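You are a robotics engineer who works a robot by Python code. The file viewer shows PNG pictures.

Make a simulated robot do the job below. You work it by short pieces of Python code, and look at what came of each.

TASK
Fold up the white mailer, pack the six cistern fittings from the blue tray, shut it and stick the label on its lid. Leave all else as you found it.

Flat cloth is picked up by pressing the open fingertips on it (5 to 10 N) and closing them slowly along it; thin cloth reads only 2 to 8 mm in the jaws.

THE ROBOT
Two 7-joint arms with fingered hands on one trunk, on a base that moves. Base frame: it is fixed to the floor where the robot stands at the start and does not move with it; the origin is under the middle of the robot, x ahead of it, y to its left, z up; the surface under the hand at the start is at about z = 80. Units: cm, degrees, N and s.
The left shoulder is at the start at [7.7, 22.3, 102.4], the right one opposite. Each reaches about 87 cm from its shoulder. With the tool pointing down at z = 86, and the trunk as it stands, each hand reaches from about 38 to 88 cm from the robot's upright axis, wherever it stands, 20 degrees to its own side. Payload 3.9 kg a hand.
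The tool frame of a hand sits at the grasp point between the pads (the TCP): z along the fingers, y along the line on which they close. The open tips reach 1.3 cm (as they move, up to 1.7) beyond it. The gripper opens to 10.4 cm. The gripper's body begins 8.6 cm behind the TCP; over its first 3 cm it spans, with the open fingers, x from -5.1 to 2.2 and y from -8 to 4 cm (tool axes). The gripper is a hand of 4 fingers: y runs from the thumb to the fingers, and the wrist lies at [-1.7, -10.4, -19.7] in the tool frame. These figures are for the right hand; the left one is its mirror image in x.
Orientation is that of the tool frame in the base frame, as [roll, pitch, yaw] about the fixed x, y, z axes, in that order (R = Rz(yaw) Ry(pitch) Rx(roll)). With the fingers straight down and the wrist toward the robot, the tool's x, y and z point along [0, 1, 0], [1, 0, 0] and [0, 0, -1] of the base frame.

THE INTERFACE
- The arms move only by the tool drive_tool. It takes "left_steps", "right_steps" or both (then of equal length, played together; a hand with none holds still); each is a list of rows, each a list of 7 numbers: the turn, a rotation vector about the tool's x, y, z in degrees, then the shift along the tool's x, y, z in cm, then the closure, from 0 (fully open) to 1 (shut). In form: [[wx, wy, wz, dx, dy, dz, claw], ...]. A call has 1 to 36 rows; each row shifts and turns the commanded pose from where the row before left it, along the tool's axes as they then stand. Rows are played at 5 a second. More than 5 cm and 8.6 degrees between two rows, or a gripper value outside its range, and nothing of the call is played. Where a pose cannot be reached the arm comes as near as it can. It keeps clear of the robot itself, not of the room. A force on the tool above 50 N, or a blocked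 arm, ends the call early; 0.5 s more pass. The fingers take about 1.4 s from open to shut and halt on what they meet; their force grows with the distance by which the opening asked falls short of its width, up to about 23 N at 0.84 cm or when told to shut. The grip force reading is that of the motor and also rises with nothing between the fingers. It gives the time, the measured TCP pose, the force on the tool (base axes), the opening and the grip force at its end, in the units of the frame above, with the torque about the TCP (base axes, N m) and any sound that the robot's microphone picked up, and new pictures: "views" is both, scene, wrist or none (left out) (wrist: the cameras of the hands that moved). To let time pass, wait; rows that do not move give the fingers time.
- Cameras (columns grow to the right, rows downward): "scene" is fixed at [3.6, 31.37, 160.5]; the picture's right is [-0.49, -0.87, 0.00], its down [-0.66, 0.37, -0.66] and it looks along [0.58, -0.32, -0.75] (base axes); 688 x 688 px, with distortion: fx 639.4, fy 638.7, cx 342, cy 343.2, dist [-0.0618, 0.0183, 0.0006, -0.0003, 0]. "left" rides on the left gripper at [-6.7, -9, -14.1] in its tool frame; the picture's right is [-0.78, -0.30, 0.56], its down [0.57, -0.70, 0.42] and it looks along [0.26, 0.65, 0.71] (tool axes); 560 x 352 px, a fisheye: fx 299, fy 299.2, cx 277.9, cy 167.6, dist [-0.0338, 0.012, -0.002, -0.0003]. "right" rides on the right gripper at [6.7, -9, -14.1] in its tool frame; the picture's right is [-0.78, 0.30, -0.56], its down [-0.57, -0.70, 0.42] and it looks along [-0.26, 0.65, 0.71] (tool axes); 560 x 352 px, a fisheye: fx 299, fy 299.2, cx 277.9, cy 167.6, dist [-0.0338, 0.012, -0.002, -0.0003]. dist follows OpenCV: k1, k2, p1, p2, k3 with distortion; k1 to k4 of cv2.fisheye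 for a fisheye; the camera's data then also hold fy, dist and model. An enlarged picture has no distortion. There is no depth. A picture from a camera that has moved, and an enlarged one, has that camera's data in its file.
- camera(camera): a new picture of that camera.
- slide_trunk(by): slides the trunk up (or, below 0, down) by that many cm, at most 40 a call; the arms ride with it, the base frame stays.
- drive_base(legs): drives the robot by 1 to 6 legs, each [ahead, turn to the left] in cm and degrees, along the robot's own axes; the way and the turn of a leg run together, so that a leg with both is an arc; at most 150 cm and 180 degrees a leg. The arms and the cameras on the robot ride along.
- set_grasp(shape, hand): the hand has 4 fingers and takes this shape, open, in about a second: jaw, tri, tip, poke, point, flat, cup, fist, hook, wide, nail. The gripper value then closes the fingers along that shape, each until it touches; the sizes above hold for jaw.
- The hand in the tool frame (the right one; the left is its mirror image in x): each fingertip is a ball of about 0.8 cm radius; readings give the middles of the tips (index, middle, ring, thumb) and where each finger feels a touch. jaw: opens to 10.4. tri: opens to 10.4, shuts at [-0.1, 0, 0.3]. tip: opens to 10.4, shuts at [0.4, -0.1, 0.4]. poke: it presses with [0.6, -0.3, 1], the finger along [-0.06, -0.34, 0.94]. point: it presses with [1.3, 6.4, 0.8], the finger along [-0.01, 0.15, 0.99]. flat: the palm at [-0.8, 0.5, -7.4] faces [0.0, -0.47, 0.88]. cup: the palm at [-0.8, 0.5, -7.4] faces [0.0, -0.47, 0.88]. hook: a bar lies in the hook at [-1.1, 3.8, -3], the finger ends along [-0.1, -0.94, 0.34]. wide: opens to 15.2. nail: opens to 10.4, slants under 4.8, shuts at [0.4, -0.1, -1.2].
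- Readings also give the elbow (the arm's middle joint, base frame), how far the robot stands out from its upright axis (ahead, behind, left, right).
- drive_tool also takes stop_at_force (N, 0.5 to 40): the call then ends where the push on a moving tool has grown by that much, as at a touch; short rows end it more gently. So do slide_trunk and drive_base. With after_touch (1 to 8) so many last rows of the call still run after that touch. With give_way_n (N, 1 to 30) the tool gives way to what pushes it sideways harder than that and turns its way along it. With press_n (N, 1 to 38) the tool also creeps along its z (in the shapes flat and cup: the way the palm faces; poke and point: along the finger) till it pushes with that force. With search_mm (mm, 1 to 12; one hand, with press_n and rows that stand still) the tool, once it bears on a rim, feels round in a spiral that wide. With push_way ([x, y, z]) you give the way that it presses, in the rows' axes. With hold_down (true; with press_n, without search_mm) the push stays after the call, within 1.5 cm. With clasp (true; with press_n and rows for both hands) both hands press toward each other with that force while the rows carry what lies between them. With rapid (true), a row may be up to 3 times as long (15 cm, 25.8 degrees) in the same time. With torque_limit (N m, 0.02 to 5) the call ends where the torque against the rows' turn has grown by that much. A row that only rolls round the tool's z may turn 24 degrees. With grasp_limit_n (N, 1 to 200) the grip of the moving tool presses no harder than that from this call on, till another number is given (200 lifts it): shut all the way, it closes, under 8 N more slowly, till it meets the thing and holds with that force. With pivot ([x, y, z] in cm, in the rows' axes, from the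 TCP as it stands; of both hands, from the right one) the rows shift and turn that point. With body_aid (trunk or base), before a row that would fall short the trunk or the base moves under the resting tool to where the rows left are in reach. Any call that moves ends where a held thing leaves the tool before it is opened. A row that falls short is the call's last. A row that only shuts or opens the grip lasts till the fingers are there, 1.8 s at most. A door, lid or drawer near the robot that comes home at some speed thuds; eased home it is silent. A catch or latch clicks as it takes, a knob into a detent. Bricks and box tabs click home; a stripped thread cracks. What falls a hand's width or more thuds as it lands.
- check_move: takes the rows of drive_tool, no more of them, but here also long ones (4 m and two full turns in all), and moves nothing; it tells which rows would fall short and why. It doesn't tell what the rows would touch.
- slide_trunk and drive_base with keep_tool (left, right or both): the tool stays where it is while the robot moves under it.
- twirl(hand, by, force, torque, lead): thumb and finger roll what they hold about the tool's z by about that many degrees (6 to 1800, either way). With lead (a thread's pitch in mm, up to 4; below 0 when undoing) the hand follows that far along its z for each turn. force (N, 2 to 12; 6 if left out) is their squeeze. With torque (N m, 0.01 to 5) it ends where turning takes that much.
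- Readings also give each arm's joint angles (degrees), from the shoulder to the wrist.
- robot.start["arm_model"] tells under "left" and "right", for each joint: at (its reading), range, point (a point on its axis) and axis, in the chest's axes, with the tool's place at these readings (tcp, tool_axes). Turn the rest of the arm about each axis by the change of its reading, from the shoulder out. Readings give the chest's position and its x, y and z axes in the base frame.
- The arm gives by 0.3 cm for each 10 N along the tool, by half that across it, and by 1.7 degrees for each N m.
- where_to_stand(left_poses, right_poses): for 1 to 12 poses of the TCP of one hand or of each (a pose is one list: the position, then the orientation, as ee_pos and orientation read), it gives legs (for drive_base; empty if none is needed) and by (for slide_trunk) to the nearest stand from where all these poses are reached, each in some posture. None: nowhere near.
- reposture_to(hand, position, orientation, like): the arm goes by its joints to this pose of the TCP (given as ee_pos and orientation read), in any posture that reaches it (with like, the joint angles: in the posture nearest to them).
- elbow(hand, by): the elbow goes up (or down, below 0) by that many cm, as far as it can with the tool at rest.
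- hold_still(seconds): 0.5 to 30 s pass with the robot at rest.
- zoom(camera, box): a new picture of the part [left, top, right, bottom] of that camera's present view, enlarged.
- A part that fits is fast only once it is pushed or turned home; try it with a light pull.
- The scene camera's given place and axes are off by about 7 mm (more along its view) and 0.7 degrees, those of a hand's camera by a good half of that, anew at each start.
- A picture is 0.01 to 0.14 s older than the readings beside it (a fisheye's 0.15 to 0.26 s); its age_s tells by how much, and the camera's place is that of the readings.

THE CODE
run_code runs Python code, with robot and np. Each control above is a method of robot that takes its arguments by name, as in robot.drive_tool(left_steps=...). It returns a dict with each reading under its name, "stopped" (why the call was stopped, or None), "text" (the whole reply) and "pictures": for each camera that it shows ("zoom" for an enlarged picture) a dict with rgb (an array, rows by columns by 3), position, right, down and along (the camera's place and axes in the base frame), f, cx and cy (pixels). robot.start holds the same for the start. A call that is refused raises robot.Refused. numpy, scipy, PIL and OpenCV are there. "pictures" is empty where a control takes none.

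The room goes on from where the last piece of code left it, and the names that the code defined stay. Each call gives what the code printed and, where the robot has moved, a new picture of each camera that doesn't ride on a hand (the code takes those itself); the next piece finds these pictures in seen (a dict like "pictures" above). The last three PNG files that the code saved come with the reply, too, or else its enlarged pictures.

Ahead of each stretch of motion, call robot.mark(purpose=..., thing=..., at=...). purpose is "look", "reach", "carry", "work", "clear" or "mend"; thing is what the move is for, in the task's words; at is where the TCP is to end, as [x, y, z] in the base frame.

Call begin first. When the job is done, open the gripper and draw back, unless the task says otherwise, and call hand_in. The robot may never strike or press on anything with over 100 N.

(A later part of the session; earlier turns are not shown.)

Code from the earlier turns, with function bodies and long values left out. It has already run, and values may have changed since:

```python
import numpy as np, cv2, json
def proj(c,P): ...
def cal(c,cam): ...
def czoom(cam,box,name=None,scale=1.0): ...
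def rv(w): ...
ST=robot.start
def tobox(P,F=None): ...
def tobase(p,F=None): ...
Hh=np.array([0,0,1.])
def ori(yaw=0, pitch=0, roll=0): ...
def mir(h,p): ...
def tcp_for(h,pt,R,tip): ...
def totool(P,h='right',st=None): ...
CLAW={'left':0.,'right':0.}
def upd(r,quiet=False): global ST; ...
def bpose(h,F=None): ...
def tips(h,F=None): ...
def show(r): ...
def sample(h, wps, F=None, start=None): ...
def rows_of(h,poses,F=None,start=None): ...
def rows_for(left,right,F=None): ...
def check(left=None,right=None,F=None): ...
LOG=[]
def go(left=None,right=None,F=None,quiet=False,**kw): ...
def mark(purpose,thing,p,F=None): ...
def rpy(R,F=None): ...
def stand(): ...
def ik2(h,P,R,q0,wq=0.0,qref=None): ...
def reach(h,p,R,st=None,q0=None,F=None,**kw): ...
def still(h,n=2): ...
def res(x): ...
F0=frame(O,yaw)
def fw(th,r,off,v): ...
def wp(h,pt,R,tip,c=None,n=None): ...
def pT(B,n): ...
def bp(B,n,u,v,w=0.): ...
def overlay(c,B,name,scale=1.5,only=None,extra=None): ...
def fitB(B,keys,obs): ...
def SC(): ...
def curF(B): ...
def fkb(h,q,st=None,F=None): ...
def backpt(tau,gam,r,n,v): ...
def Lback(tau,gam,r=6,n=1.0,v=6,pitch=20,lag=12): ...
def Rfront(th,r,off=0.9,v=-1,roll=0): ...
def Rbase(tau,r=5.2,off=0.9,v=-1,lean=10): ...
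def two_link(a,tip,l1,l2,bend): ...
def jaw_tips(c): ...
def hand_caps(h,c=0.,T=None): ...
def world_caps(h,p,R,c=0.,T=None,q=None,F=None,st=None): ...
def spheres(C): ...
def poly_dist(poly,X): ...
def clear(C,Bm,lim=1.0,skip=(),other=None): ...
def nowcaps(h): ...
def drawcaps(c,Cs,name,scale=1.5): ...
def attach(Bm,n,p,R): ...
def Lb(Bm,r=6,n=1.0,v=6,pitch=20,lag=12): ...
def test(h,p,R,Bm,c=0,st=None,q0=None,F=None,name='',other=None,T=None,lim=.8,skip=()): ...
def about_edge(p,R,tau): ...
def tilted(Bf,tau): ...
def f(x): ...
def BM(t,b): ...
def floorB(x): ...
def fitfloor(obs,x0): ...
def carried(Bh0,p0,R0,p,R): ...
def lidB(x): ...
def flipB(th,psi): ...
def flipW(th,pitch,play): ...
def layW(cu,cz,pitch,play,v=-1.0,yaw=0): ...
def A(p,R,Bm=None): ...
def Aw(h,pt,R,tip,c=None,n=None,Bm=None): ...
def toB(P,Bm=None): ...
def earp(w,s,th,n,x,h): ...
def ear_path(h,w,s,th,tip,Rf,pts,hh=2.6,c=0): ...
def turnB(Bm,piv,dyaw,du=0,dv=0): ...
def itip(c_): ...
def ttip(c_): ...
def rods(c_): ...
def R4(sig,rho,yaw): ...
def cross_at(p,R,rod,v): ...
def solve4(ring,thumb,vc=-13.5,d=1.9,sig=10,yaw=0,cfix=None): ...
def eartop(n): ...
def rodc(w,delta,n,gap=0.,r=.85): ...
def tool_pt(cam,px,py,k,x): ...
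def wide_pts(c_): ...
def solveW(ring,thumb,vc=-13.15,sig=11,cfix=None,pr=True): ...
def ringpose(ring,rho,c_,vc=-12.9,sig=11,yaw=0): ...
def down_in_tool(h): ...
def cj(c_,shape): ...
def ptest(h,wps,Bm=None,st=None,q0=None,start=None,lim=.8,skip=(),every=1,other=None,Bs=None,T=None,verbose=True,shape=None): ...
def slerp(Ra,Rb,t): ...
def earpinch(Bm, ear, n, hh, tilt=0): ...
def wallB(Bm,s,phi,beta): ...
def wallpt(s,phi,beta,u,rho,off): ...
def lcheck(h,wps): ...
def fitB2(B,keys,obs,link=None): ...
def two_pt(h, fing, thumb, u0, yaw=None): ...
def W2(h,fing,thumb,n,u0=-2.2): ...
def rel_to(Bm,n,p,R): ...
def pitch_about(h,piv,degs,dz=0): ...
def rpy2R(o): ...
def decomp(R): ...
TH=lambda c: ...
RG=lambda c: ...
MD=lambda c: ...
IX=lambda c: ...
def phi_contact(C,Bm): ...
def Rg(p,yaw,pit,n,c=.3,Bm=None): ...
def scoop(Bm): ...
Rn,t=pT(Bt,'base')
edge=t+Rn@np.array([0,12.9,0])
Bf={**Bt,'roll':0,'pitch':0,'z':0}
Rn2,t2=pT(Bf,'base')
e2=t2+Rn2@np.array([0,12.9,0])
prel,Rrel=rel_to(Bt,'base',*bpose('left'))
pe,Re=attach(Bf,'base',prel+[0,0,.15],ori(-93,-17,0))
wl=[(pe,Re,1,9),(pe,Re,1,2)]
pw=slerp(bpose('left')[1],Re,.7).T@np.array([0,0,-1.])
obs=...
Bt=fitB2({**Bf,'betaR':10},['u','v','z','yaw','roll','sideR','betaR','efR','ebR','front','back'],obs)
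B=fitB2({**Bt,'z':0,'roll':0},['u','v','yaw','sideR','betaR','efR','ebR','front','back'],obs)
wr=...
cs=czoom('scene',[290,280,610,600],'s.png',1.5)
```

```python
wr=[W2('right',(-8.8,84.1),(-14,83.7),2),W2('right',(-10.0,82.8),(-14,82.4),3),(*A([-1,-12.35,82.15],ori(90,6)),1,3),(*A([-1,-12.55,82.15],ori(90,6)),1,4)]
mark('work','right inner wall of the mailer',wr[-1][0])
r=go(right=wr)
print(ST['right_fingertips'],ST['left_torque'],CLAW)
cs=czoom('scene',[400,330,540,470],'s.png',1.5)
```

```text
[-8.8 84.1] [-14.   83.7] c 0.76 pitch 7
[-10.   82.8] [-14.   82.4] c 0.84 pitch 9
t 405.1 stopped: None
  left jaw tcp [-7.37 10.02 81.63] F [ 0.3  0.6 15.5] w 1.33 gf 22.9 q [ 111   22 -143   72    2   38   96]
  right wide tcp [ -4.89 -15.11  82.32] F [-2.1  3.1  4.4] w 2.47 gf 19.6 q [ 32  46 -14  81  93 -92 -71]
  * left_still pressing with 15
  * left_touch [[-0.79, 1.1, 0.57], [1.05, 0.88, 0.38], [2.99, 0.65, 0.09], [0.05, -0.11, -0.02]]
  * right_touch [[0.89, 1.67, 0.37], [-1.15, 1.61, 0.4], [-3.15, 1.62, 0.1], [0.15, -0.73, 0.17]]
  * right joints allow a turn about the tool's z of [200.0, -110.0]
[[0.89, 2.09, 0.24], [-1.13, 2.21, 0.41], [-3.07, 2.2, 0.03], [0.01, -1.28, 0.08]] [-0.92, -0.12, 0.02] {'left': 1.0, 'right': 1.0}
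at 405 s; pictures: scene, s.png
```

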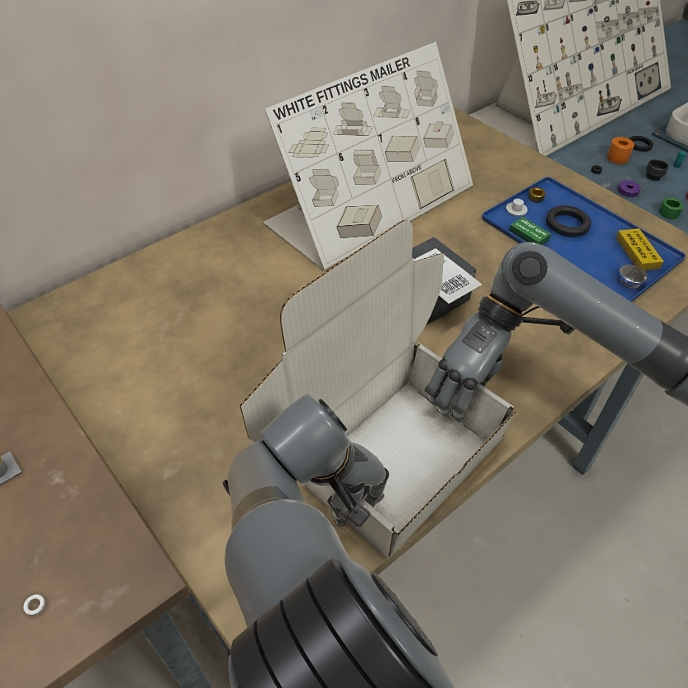

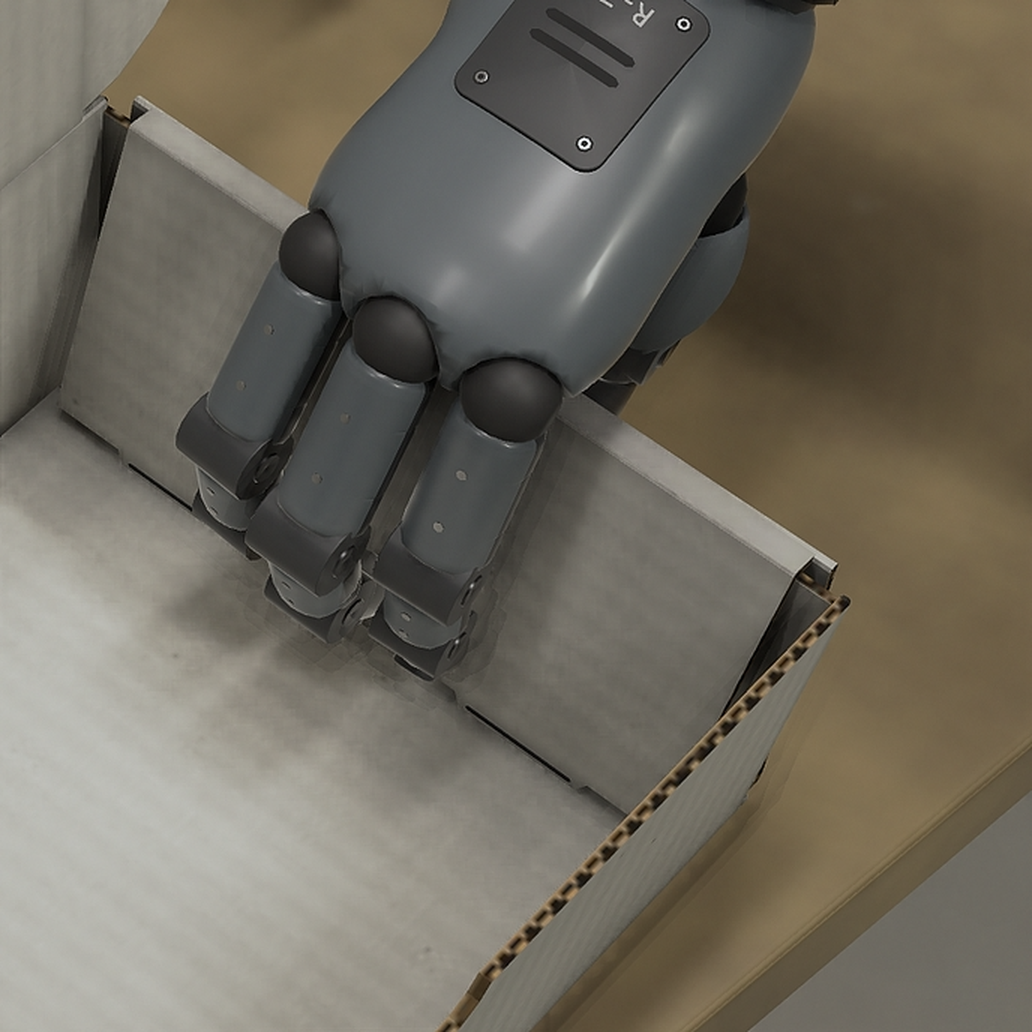

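```python
p0=toB(bpose('right')[0],B); print(p0)
wr=[(*A([p0[0],p0[1]-.75,82.6],ori(90,9)),1,4),(*A([p0[0],p0[1]-.75,82.6],ori(90,9)),1,3)]
mark('work','right inner wall of the mailer',wr[-1][0])
r=go(right=wr)
print(ST['right_fingertips'],ST['left_torque'],ST['right_torque'])
cs=czoom('scene',[400,330,540,470],'s.png',1.5)
```

```text
[ -0.96465529 -12.53325568  82.32      ]
t 407.1 stopped: None
  left jaw tcp [-7.34  9.96 81.63] F [-1.3 -0.1 14.3] w 1.34 gf 22.6 q [ 111   22 -143   72    2   38   96]
  right wide tcp [ -4.9  -15.77  82.07] F [-1.5  4.4 -2.1] w 1.32 gf 23.0 q [ 31  46 -12  80  95 -93 -74]
  * left_mean force [-0.81, -0.87, 14.82]
  * left_still pressing with 15
  * left_touch [[-0.78, 1.11, 0.62], [1.1, 1.02, 0.41], [3.0, 0.76, 0.12], [0.15, -0.09, -0.01]]
  * right_mean force [-1.25, 4.23, -2.41]
  * right_touch [[0.88, 0.92, 0.21], [-1.15, 0.9, 0.29], [-3.18, 1.0, -0.09], [-0.04, -0.01, 0.09]]
  * right joints allow a turn about the tool's z of [220.0, -110.0]
[[0.79, 1.5, 0.31], [-1.04, 1.44, 0.32], [-3.02, 1.62, -0.05], [0.03, -0.61, 0.01]] [-0.84, -0.14, 0.01] [-0.03, 0.0, 0.05]
at 407 s; pictures: scene, s.png
```

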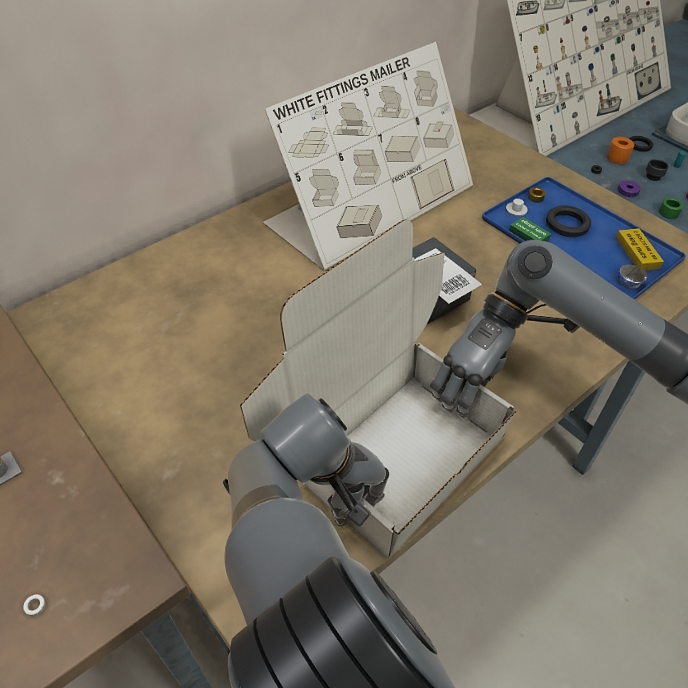

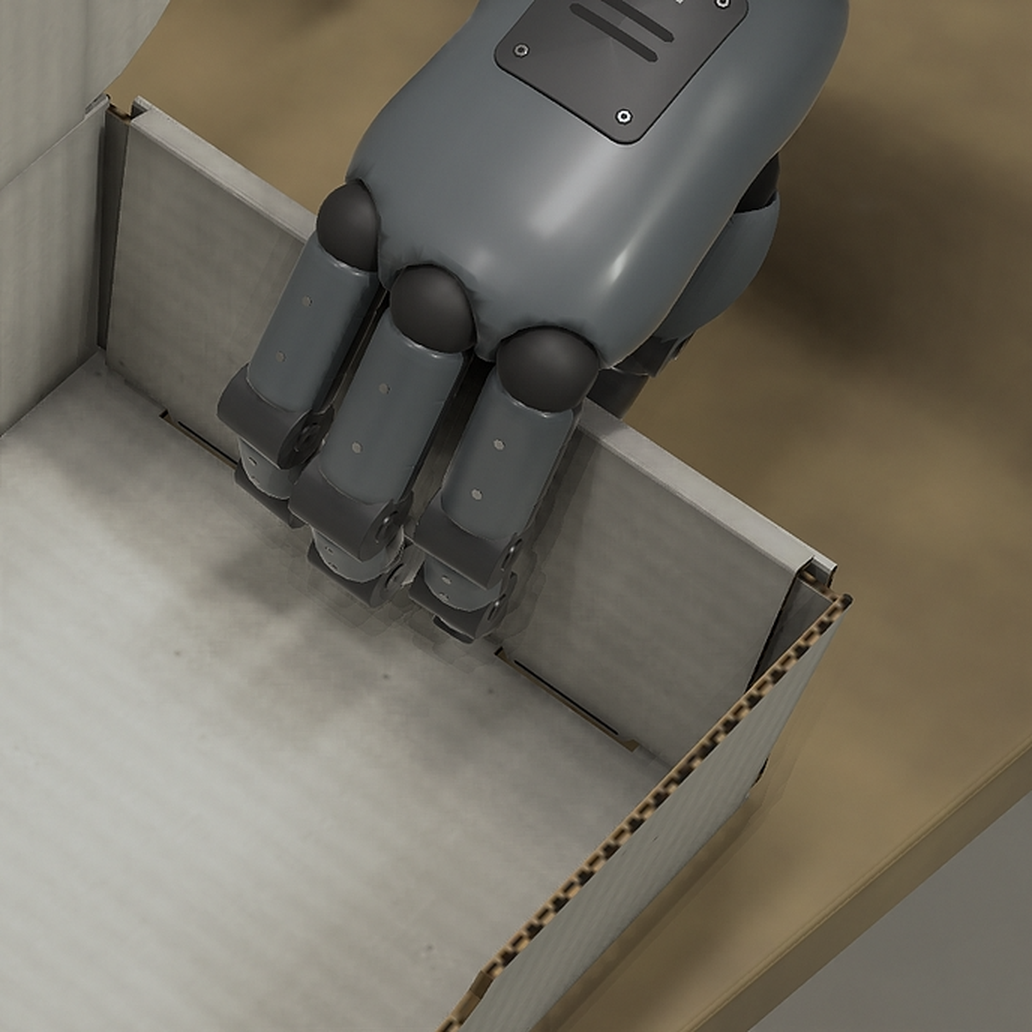

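```python
P=pitch_about('right',[0,.45,.15],[-2.5,-6,-9.5,-12,-12,-12,-12],dz=[-.08,-.16,-.24,-.3,-.3,-.3,-.3])
mark('work','right wall tabs into their slots',P[-1][0])
r=go(right=P)
print(ST['right_fingertips'],ST['left_torque'],ST['right_torque'])
cs=czoom('scene',[400,330,540,470],'s.png',1.5)
```

```text
t 408.6 stopped: None
  left jaw tcp [-7.33  9.95 81.63] F [-0.5 -0.1 15.5] w 1.38 gf 23.4 q [ 111   22 -143   72    2   38   96]
  right wide tcp [ -4.78 -15.71  82.08] F [-1.7  4.5  0.7] w 1.27 gf 22.6 q [ 33  48 -17  86  87 -92 -67]
  * left_mean force [-0.66, -0.39, 15.96]
  * left_still pressing with 15
  * left_touch [[-0.8, 1.09, 0.64], [1.03, 1.12, 0.46], [2.93, 0.68, 0.08], [0.08, -0.09, 0.03]]
  * right_mean force [-1.88, 3.67, -0.19]
  * right_touch [[0.76, 0.83, 0.34], [-1.01, 0.88, 0.28], [-3.11, 0.89, -0.09], [0.06, -0.06, -0.04]]
  * right joints allow a turn about the tool's z of [200.0, -120.0]
[[0.79, 1.5, 0.31], [-1.12, 1.43, 0.29], [-3.17, 1.48, -0.15], [0.03, -0.61, 0.01]] [-0.81, -0.12, 0.01] [0.12, 0.02, 0.07]
at 409 s; pictures: scene, s.png
```

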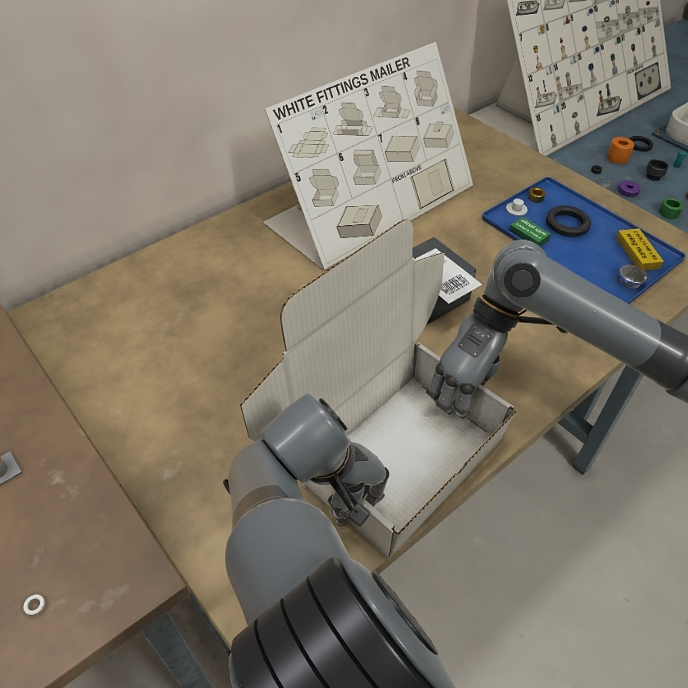

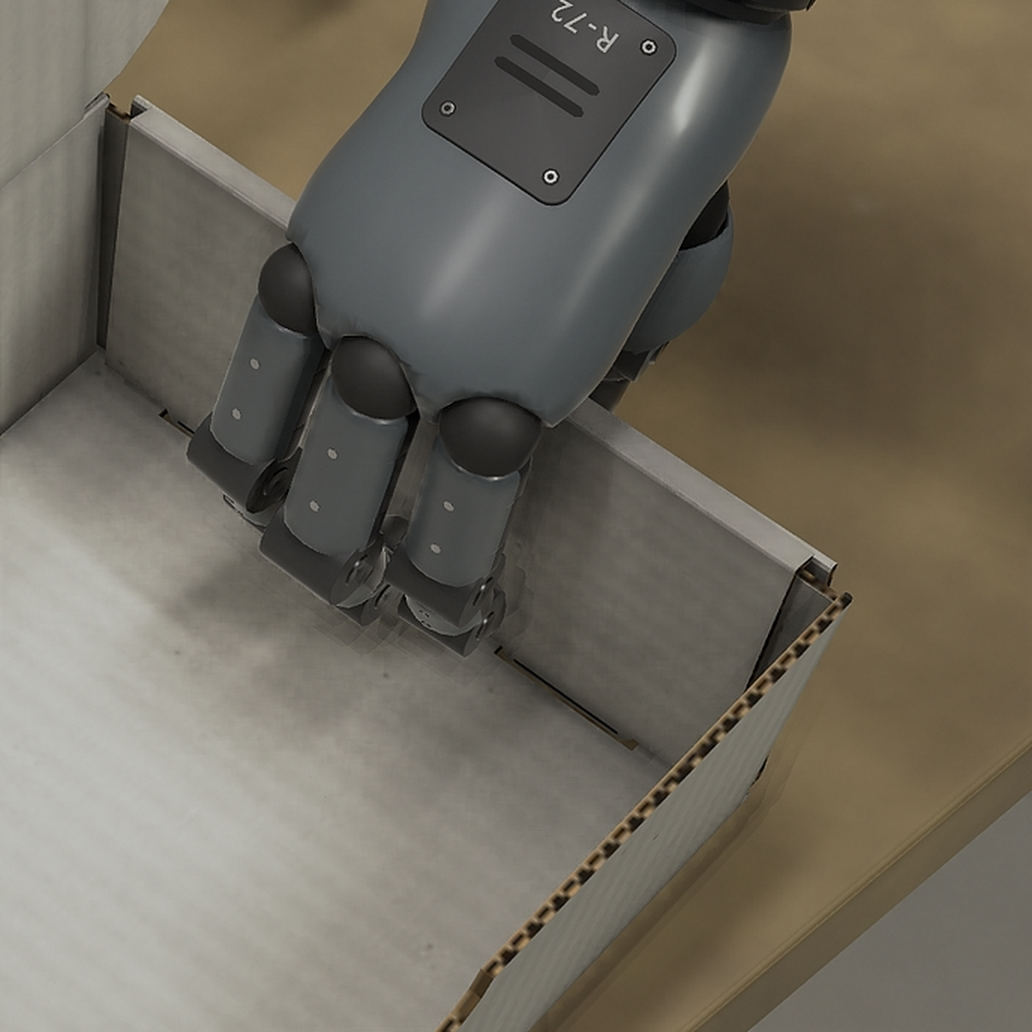

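```python
cl=cal(robot.camera(camera='left')['pictures']['left'],'left'); cr=cal(robot.camera(camera='right')['pictures']['right'],'right')
a=proj(cr,tobase(bp(B,'base',5,12.2),F0))[0]; b=proj(cl,tobase(bp(B,'base',5,-12.2),F0))[0]; print(a,b)
a2=proj(cr,tobase(bp(B,'base',-4,12.2),F0))[0]; b2=proj(cl,tobase(bp(B,'base',-4,-12.2),F0))[0]; print(a2,b2)
def zbox(p,w,W=560,H=352):
    x=min(max(p[0]-w/2,0),W-w); y=min(max(p[1]-w/2,0),H-w); return [x,y,x+w,y+w]
z1=czoom('right',zbox(a,60),'r.png',1.6); z2=czoom('left',zbox(b,60),'l.png',1.6)
```

```text
[373.87978472  81.44407255] [144.73585056  67.42113994]
[321.61538391  33.94398869] [197.26590884  11.85170759]
at 409 s; pictures: r.png, l.png
```

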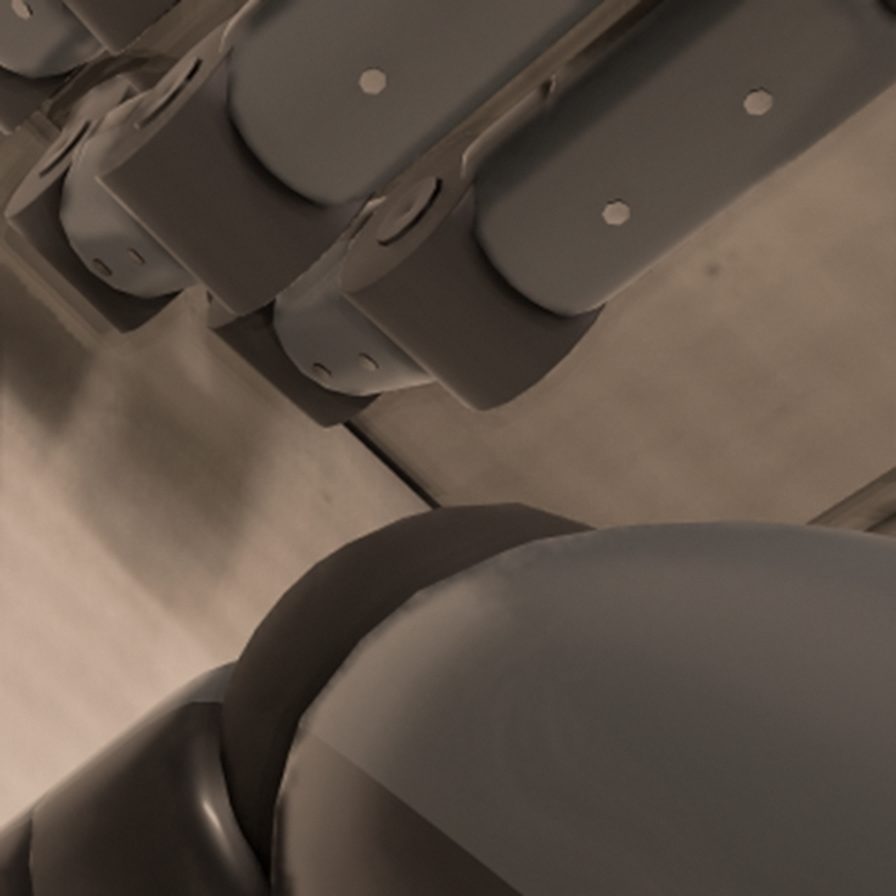

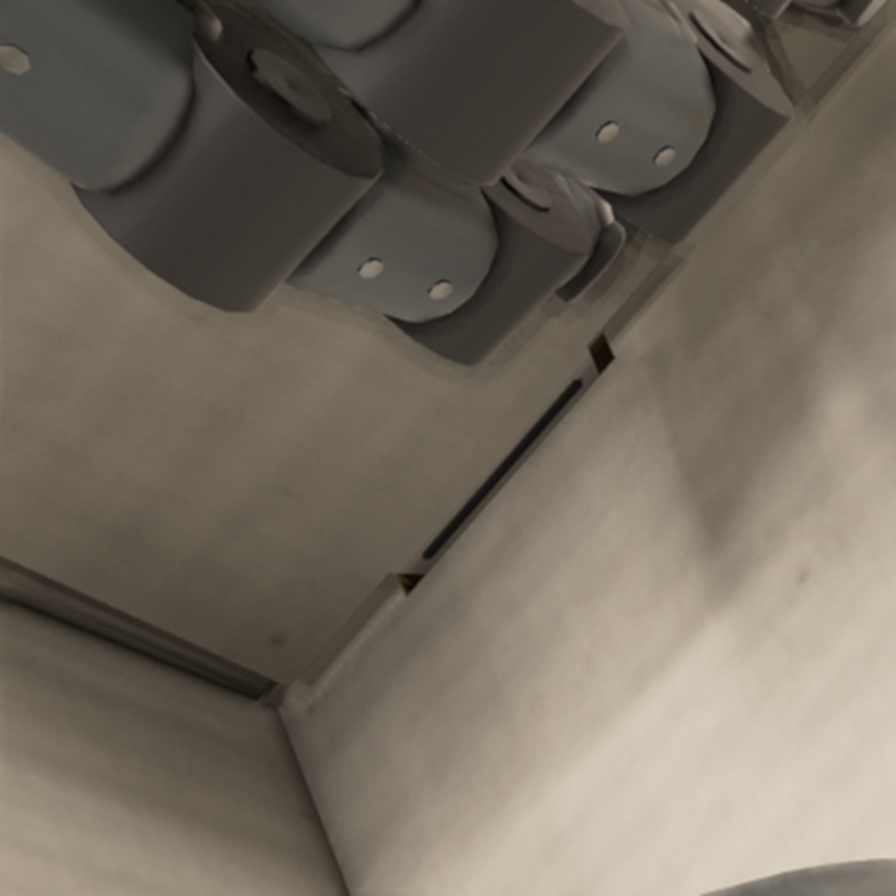

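```python
mark('work','right wall tabs into their slots',bpose('right')[0]-[0,0,.3])
d=np.array(down_in_tool('right'))
r=robot.drive_tool(right_steps=[[0,0,0,0,0,0,1]]*2+[[0,0,0,*(d*.12),1]]*3+[[0,0,0,0,0,0,1]]*2,grasp_limit_n=7); LOG.append(r); upd(r)
z2=czoom('left',zbox(b,60),'l.png',1.6)
```

```text
t 410.1 stopped: None
  left jaw tcp [-7.34  9.95 81.63] F [ 0.7 -1.9 14.9] w 1.38 gf 23.1 q [ 111   22 -143   72    2   38   96]
  right wide tcp [ -4.77 -15.56  82.14] F [-2.6  4.1  4.5] w 1.17 gf 6.7 q [ 33  47 -18  86  86 -92 -67]
  * left_mean force [0.91, -1.11, 14.56]
  * left_still pressing with 15
  * left_touch [[-0.87, 1.16, 0.6], [1.11, 0.99, 0.39], [3.04, 0.66, 0.15], [0.06, -0.11, -0.01]]
  * right_mean force [-2.76, 3.69, 5.58]
  * right_touch [[0.79, 0.81, 0.4], [-1.05, 0.9, 0.32], [-3.03, 0.9, -0.04], [-0.07, -0.04, 0.12]]
  * right joints allow a turn about the tool's z of [200.0, -120.0]
at 410 s; pictures: scene, l.png
```

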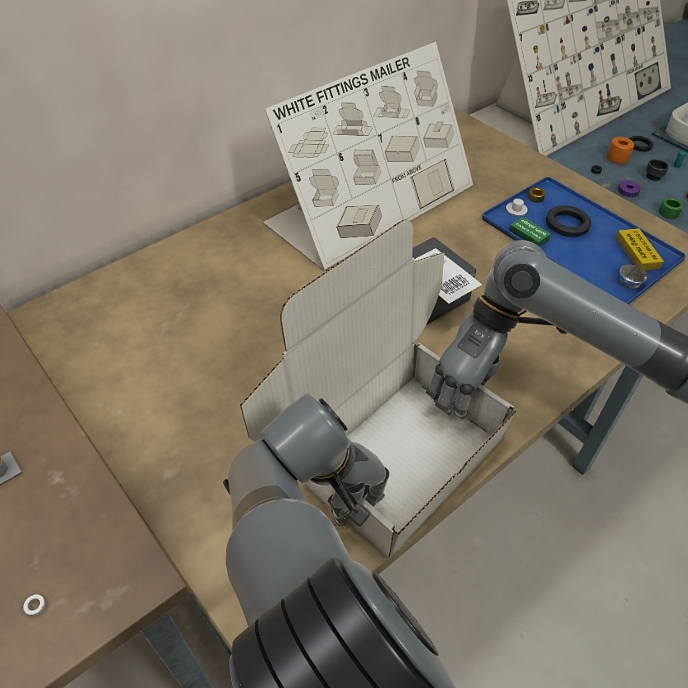

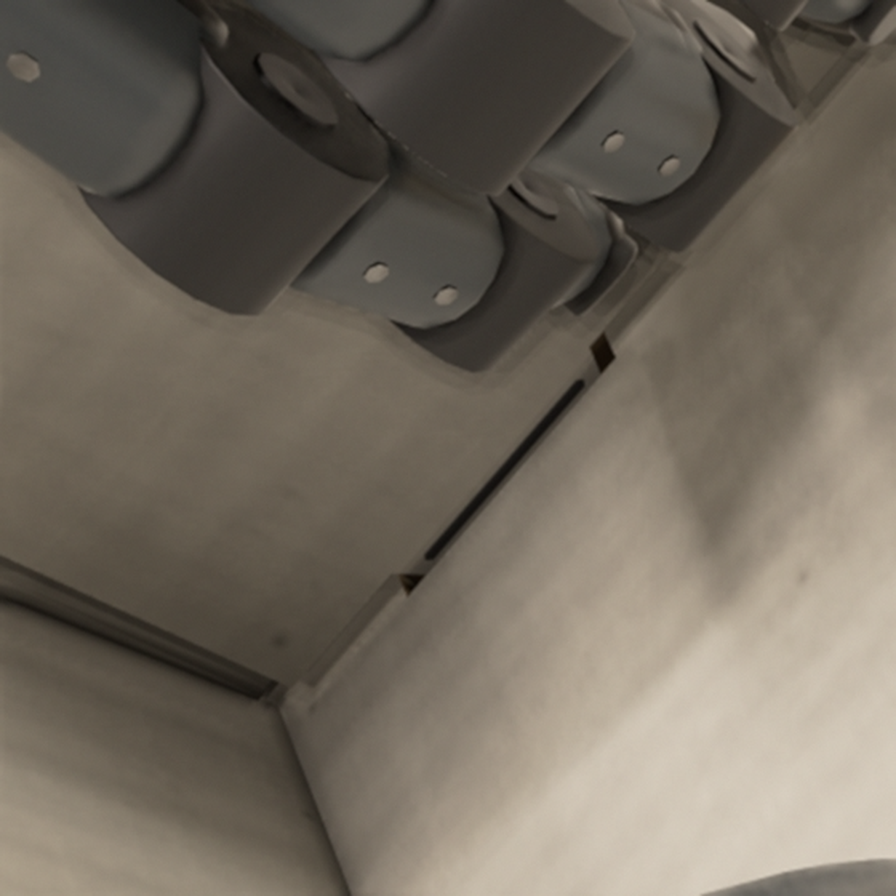

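```python
B=wallB({**B,'efR':90,'ebR':90},'R',90,180)
print(toB(bpose('right')[0],B),toB(bpose('left')[0],B))
TL=np.array([0,-.85,.25])
wl=[(*A([-1.1,12.8,83.6],ori(-91,-11)),.65,3),(*A([-2.6,12.2,90.8],ori(-80,2)),.7,4),Aw('left',[-7,0,92.6],ori(-48,21),TL,1,7),Aw('left',[-7.1,-12.5,90.6],ori(-14,34),TL,1,7),Aw('left',[-7.1,-12.5,89.5],ori(-12,35),TL,1,2)]
q,P=ptest('left',wl,other=nowcaps('right'))
check(left=wl)
```

```text
[ -0.88944515 -12.99232368  82.14      ] [-0.96549437 12.65198205 81.63      ]
0 [-7.4 10.  82. ] [  97   31 -118   66  -35   46  115] dq37  | th1/sideL:-0.1 idxT/inL:-0.1 midT/inL:-0.0 idxT/efL:0.1 ringT/inL:0.1 th2/sideL:0.3 midT/base:0.3 idxT/base:0.3 thT/sideL:0.3 th1/inL:0.3 midT/efL:0.4 midT/table:0.4 idxT/sideL:0.5 idxT/table:0.5 midT/sideL:0.5 ringT/base:0.7 midT/ebL:0.7 ringT/sideL:0.7 thT/efL:0.7 ringT/ebL:0.7 th2/efL:0.7 th1/efL:0.8
1 [-7.4 10.1 82.7] [  90   35 -104   66  -49   50  120] dq14  | idxT/inL:0.7 midT/inL:0.7
2 [-7.5 10.1 83.6] [ 86  37 -97  67 -55  52 122] dq7  | 
3 [-7.7 10.  85.1] [ 84  40 -93  70 -56  52 124] dq4  | 
4 [-8.1  9.9 87.4] [ 84  44 -92  75 -55  50 126] dq5  | 
5 [-8.5  9.6 89.5] [ 86  48 -93  80 -52  45 129] dq5  | 
6 [-8.9  9.3 90.8] [ 88  51 -95  85 -49  40 131] dq6  | 
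7 [-9.3  8.6 91.4] [  92   53 -100   89  -45   33  132] dq7  | 
8 [-9.8  7.2 91.9] [  97   53 -107   94  -39   23  134] dq9  | 
9 [-10.3   5.2  92.3] [ 104   52 -116   99  -29   12  131] dq11  | 
10 [-10.8   3.   92.7] [ 109   49 -121  106   -8   -1  118] dq20  | 
11 [-11.2   0.6  92.9] [ 103   49 -114  113   14  -16   96] dq23  | 
12 [-11.5  -1.7  93.1] [  92   47 -101  115   20  -30   86] dq14  | 
13 [-11.6  -3.7  93.1] [ 83  42 -92 115  19 -41  83] dq11  | 
14 [-11.5  -5.7  93.1] [ 76  36 -87 113  15 -51  82] dq10  | 
15 [-11.4  -7.9  92.9] [ 72  28 -84 110   9 -60  83] dq9  | 
16 [-11.1 -10.2  92.7] [ 70  20 -83 104   4 -68  86] dq8  | 
17 [-10.9 -12.3  92.4] [ 69  13 -83  98   0 -74  89] dq7  | 
18 [-10.7 -14.1  92. ] [ 70   6 -84  92  -2 -78  93] dq6  | midT/OTHER:0.4
19 [-10.5 -15.3  91.7] [ 72   2 -86  87  -2 -81  97] dq5  | midT/OTHER:0.2 ringT/OTHER:0.3
20 [-10.4 -15.8  91.3] [ 73   0 -88  84  -2 -83 100] dq3  | ringT/OTHER:0.2 midT/OTHER:0.3
21 [-10.4 -15.8  90.8] [ 73  -1 -89  83  -2 -84 101] dq1  | ringT/OTHER:0.2 midT/OTHER:0.3 mid2/OTHER:0.7
22 [-10.5 -15.7  90.2] [ 73  -2 -89  81  -3 -85 102] dq1  | ringT/OTHER:0.2 midT/OTHER:0.3 mid2/OTHER:0.5 thT/inR:0.5 thT/sideR:0.5 thT/efR:0.7 ring2/OTHER:0.7
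left 23 rows; max step 2.42 max turn 6.36
every row is in reach
left fingertips at the last pose, as now bent (base frame): [[40.6, -15.2, 89.2], [40.6, -13.3, 89.1], [40.2, -11.3, 89.4], [38.9, -14.4, 87.9]]
at 410 s; pictures: scene
```

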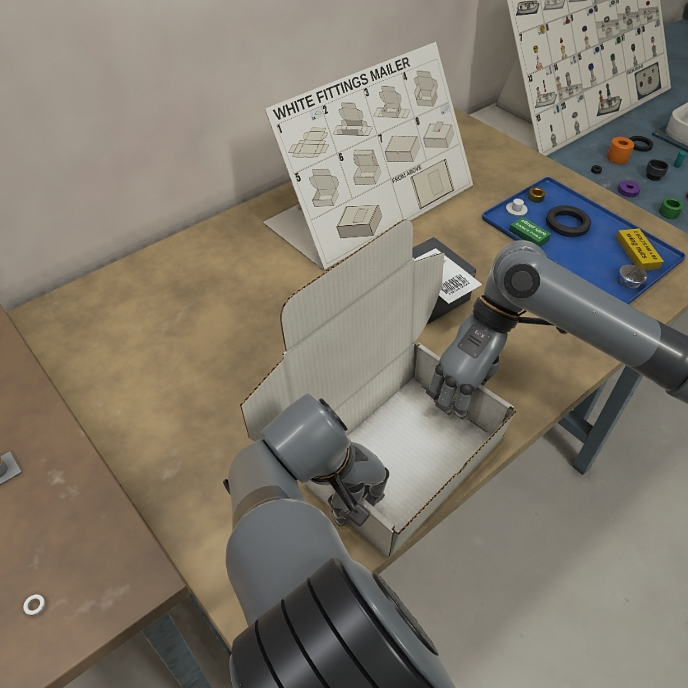

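```python
wl=wl[:3]+[Aw('left',[-7.2,-12.4,90.8],ori(-12,35),TL,1,8)]
mark('work','top of the right wall',wl[-1][0])
r=go(left=wl)
tt=np.array(ST['left_fingertips'][3]); p,R=bpose('left'); print(tt,toB(p+R@tt,B),decomp(rv(Hh*np.radians(B['yaw'])).T@R))
cl=czoom('left',[140,60,420,340],'l.png',1.6)
cs=czoom('scene',[380,310,560,490],'s.png',1.3); overlay(cs,B,'s.png',1.3)
```

```text
t 415.0 stopped: None
  left jaw tcp [-10.87 -15.59  89.76] F [ 0.9 -0.6  0. ] w 0.0 gf 22.4 q [ 108   -3 -112   88   31  -79  130]
  right wide tcp [ -4.71 -15.79  81.74] F [0.3 1.1 2.8] w 1.12 gf 6.8 q [ 33  48 -18  86  87 -92 -67]
  * right_touch [[0.78, 0.64, 0.43], [-1.13, 0.71, 0.3], None, [0.03, -0.23, 0.23]]
  * left joints allow a turn about the tool's z of [120.0, -10.0]
[ 0.17 -0.15  0.11] [ -6.98318815 -12.23499446  89.59073256] [-12.05908117  34.50001625   2.10000315]
at 415 s; pictures: scene, l.png, s.png
```

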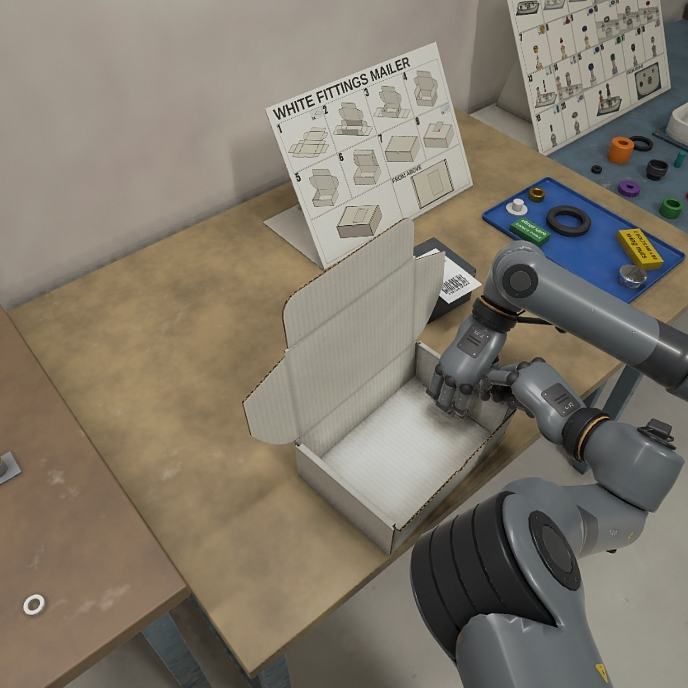

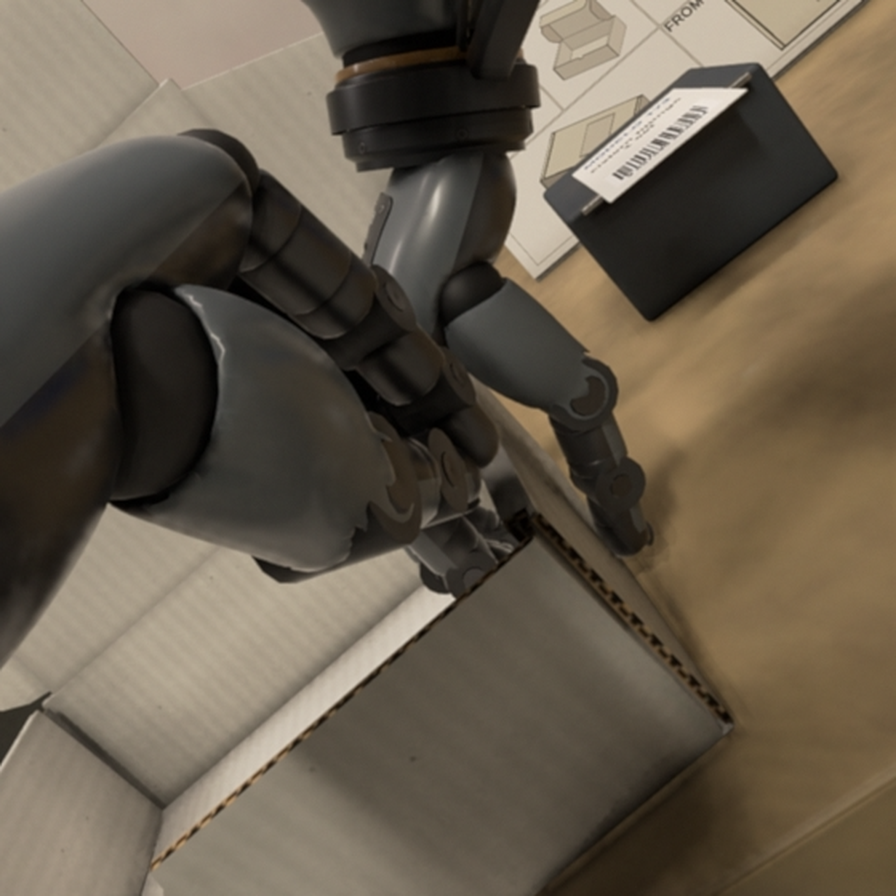

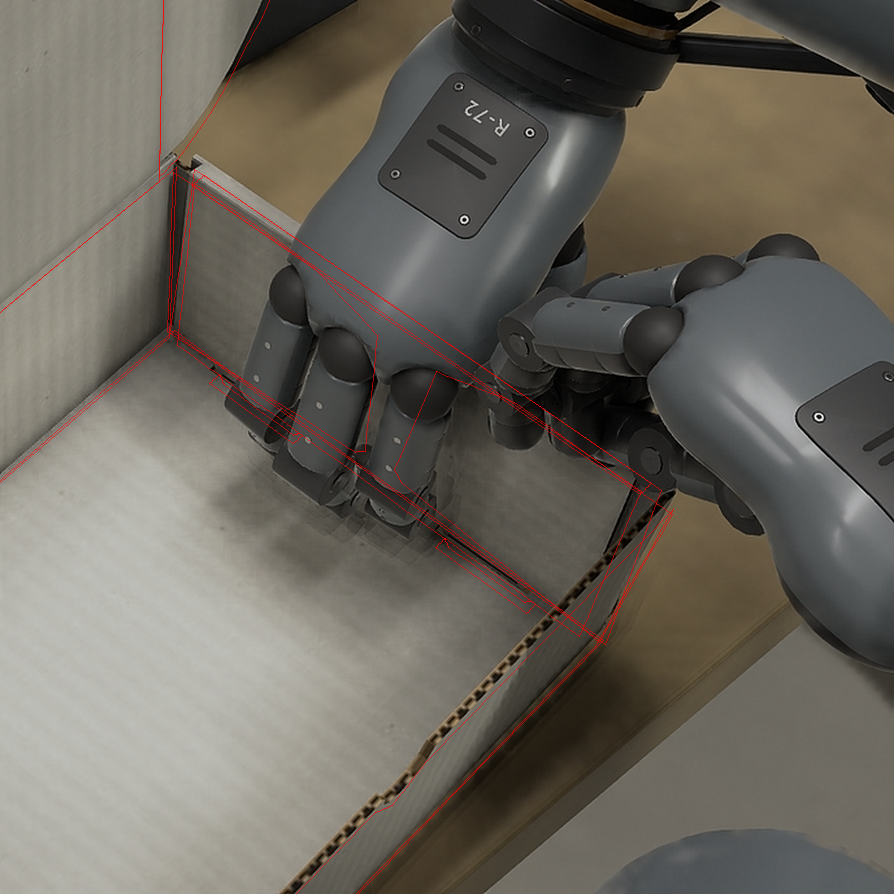

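```python
B['v']-=.3; B['u']+=.1
w=[Aw('left',[-7.05,-12.5,89.3],ori(-12,35),mir('left',tt),1,2)]
mark('work','top of the right wall',w[-1][0])
r=go(left=w,quiet=True)
r=robot.drive_tool(left_steps=still('left',7),press_n=16,push_way=down_in_tool('left')); LOG.append(r); upd(r)
print(LOG[-2].get('heard'))
cs=czoom('scene',[400,330,540,470],'s.png',1.5)
```

```text
t 417.4 stopped: None
  left jaw tcp [-11.06 -16.28  89.07] F [-2.8  1.7 14.9] w 0.0 gf 23.3 q [ 103   -3 -111   86   25  -80  130]
  right wide tcp [ -4.8  -15.86  81.83] F [ 3.1 -0.7  1.5] w 1.22 gf 7.2 q [ 33  48 -18  86  87 -92 -67]
  * left_mean force [-2.96, 0.22, 11.47]
  * left_touch [None, None, None, [0.02, 0.21, 0.56]]
  * right_mean force [2.7, 0.63, 1.77]
  * right_touch [[0.85, 0.69, 0.42], [-1.08, 0.77, 0.31], None, [0.04, -0.22, 0.0]]
  * left joints allow a turn about the tool's z of [130.0, -20.0]
None
at 417 s; pictures: scene, s.png
```

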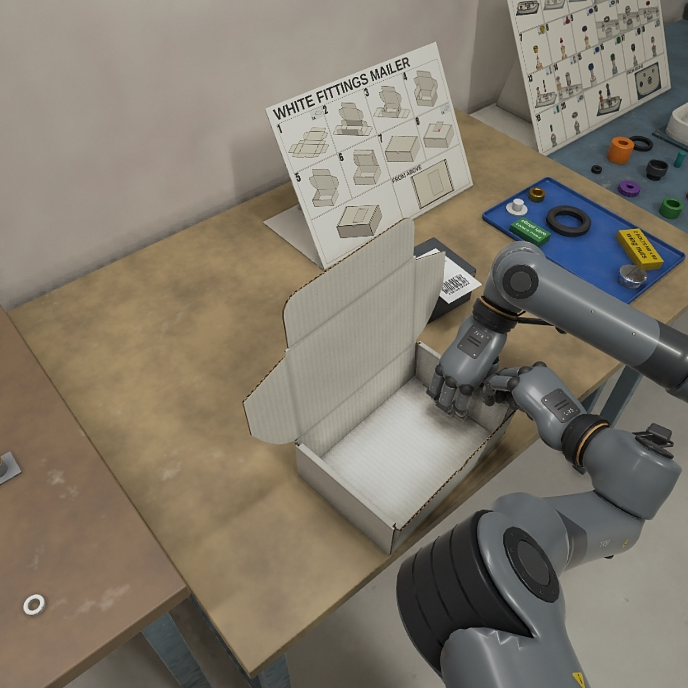

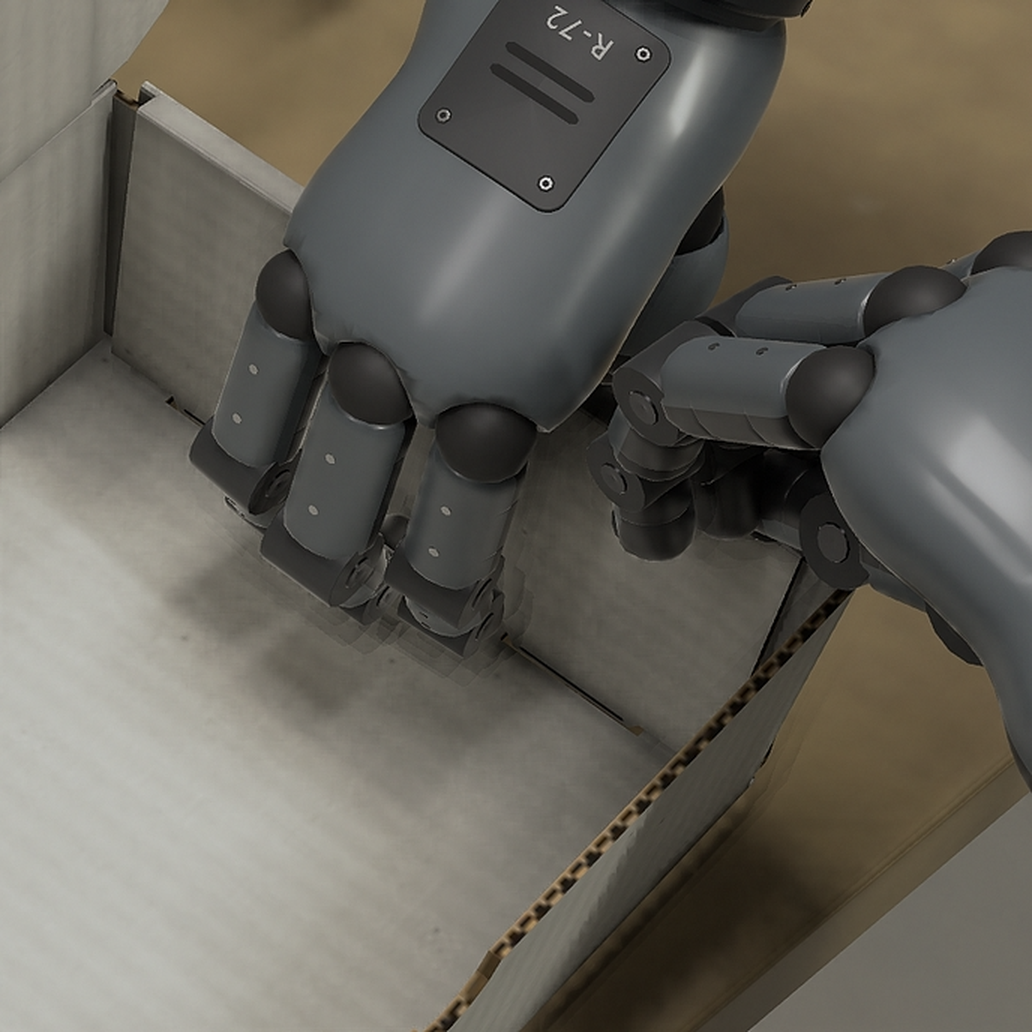

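```python
print([(r_['time_s'],r_.get('heard')) for r_ in LOG[-16:]])
cs=czoom('scene',[455,400,500,445],'s.png',1.5)
cs2=czoom('scene',[410,335,465,400],'s2.png',1.5)
cr=cal(robot.camera(camera='right')['pictures']['right'],'right')
a2=proj(cr,tobase(bp(B,'base',-4,12.2),F0))[0]; a=proj(cr,tobase(bp(B,'base',0,12.2),F0))[0]
z1=czoom('right',zbox(a,110),'r.png',1.8)
```

```text
[(370.7, None), (376.7, 'click, click'), (378.1, None), (379.6, None), (386.3, None), (390.4, None), (395.0, None), (398.0, None), (401.7, None), (405.1, None), (407.1, None), (408.6, None), (410.1, None), (415.0, None), (415.9, None), (417.4, None)]
at 417 s; pictures: s.png, s2.png, r.png
```

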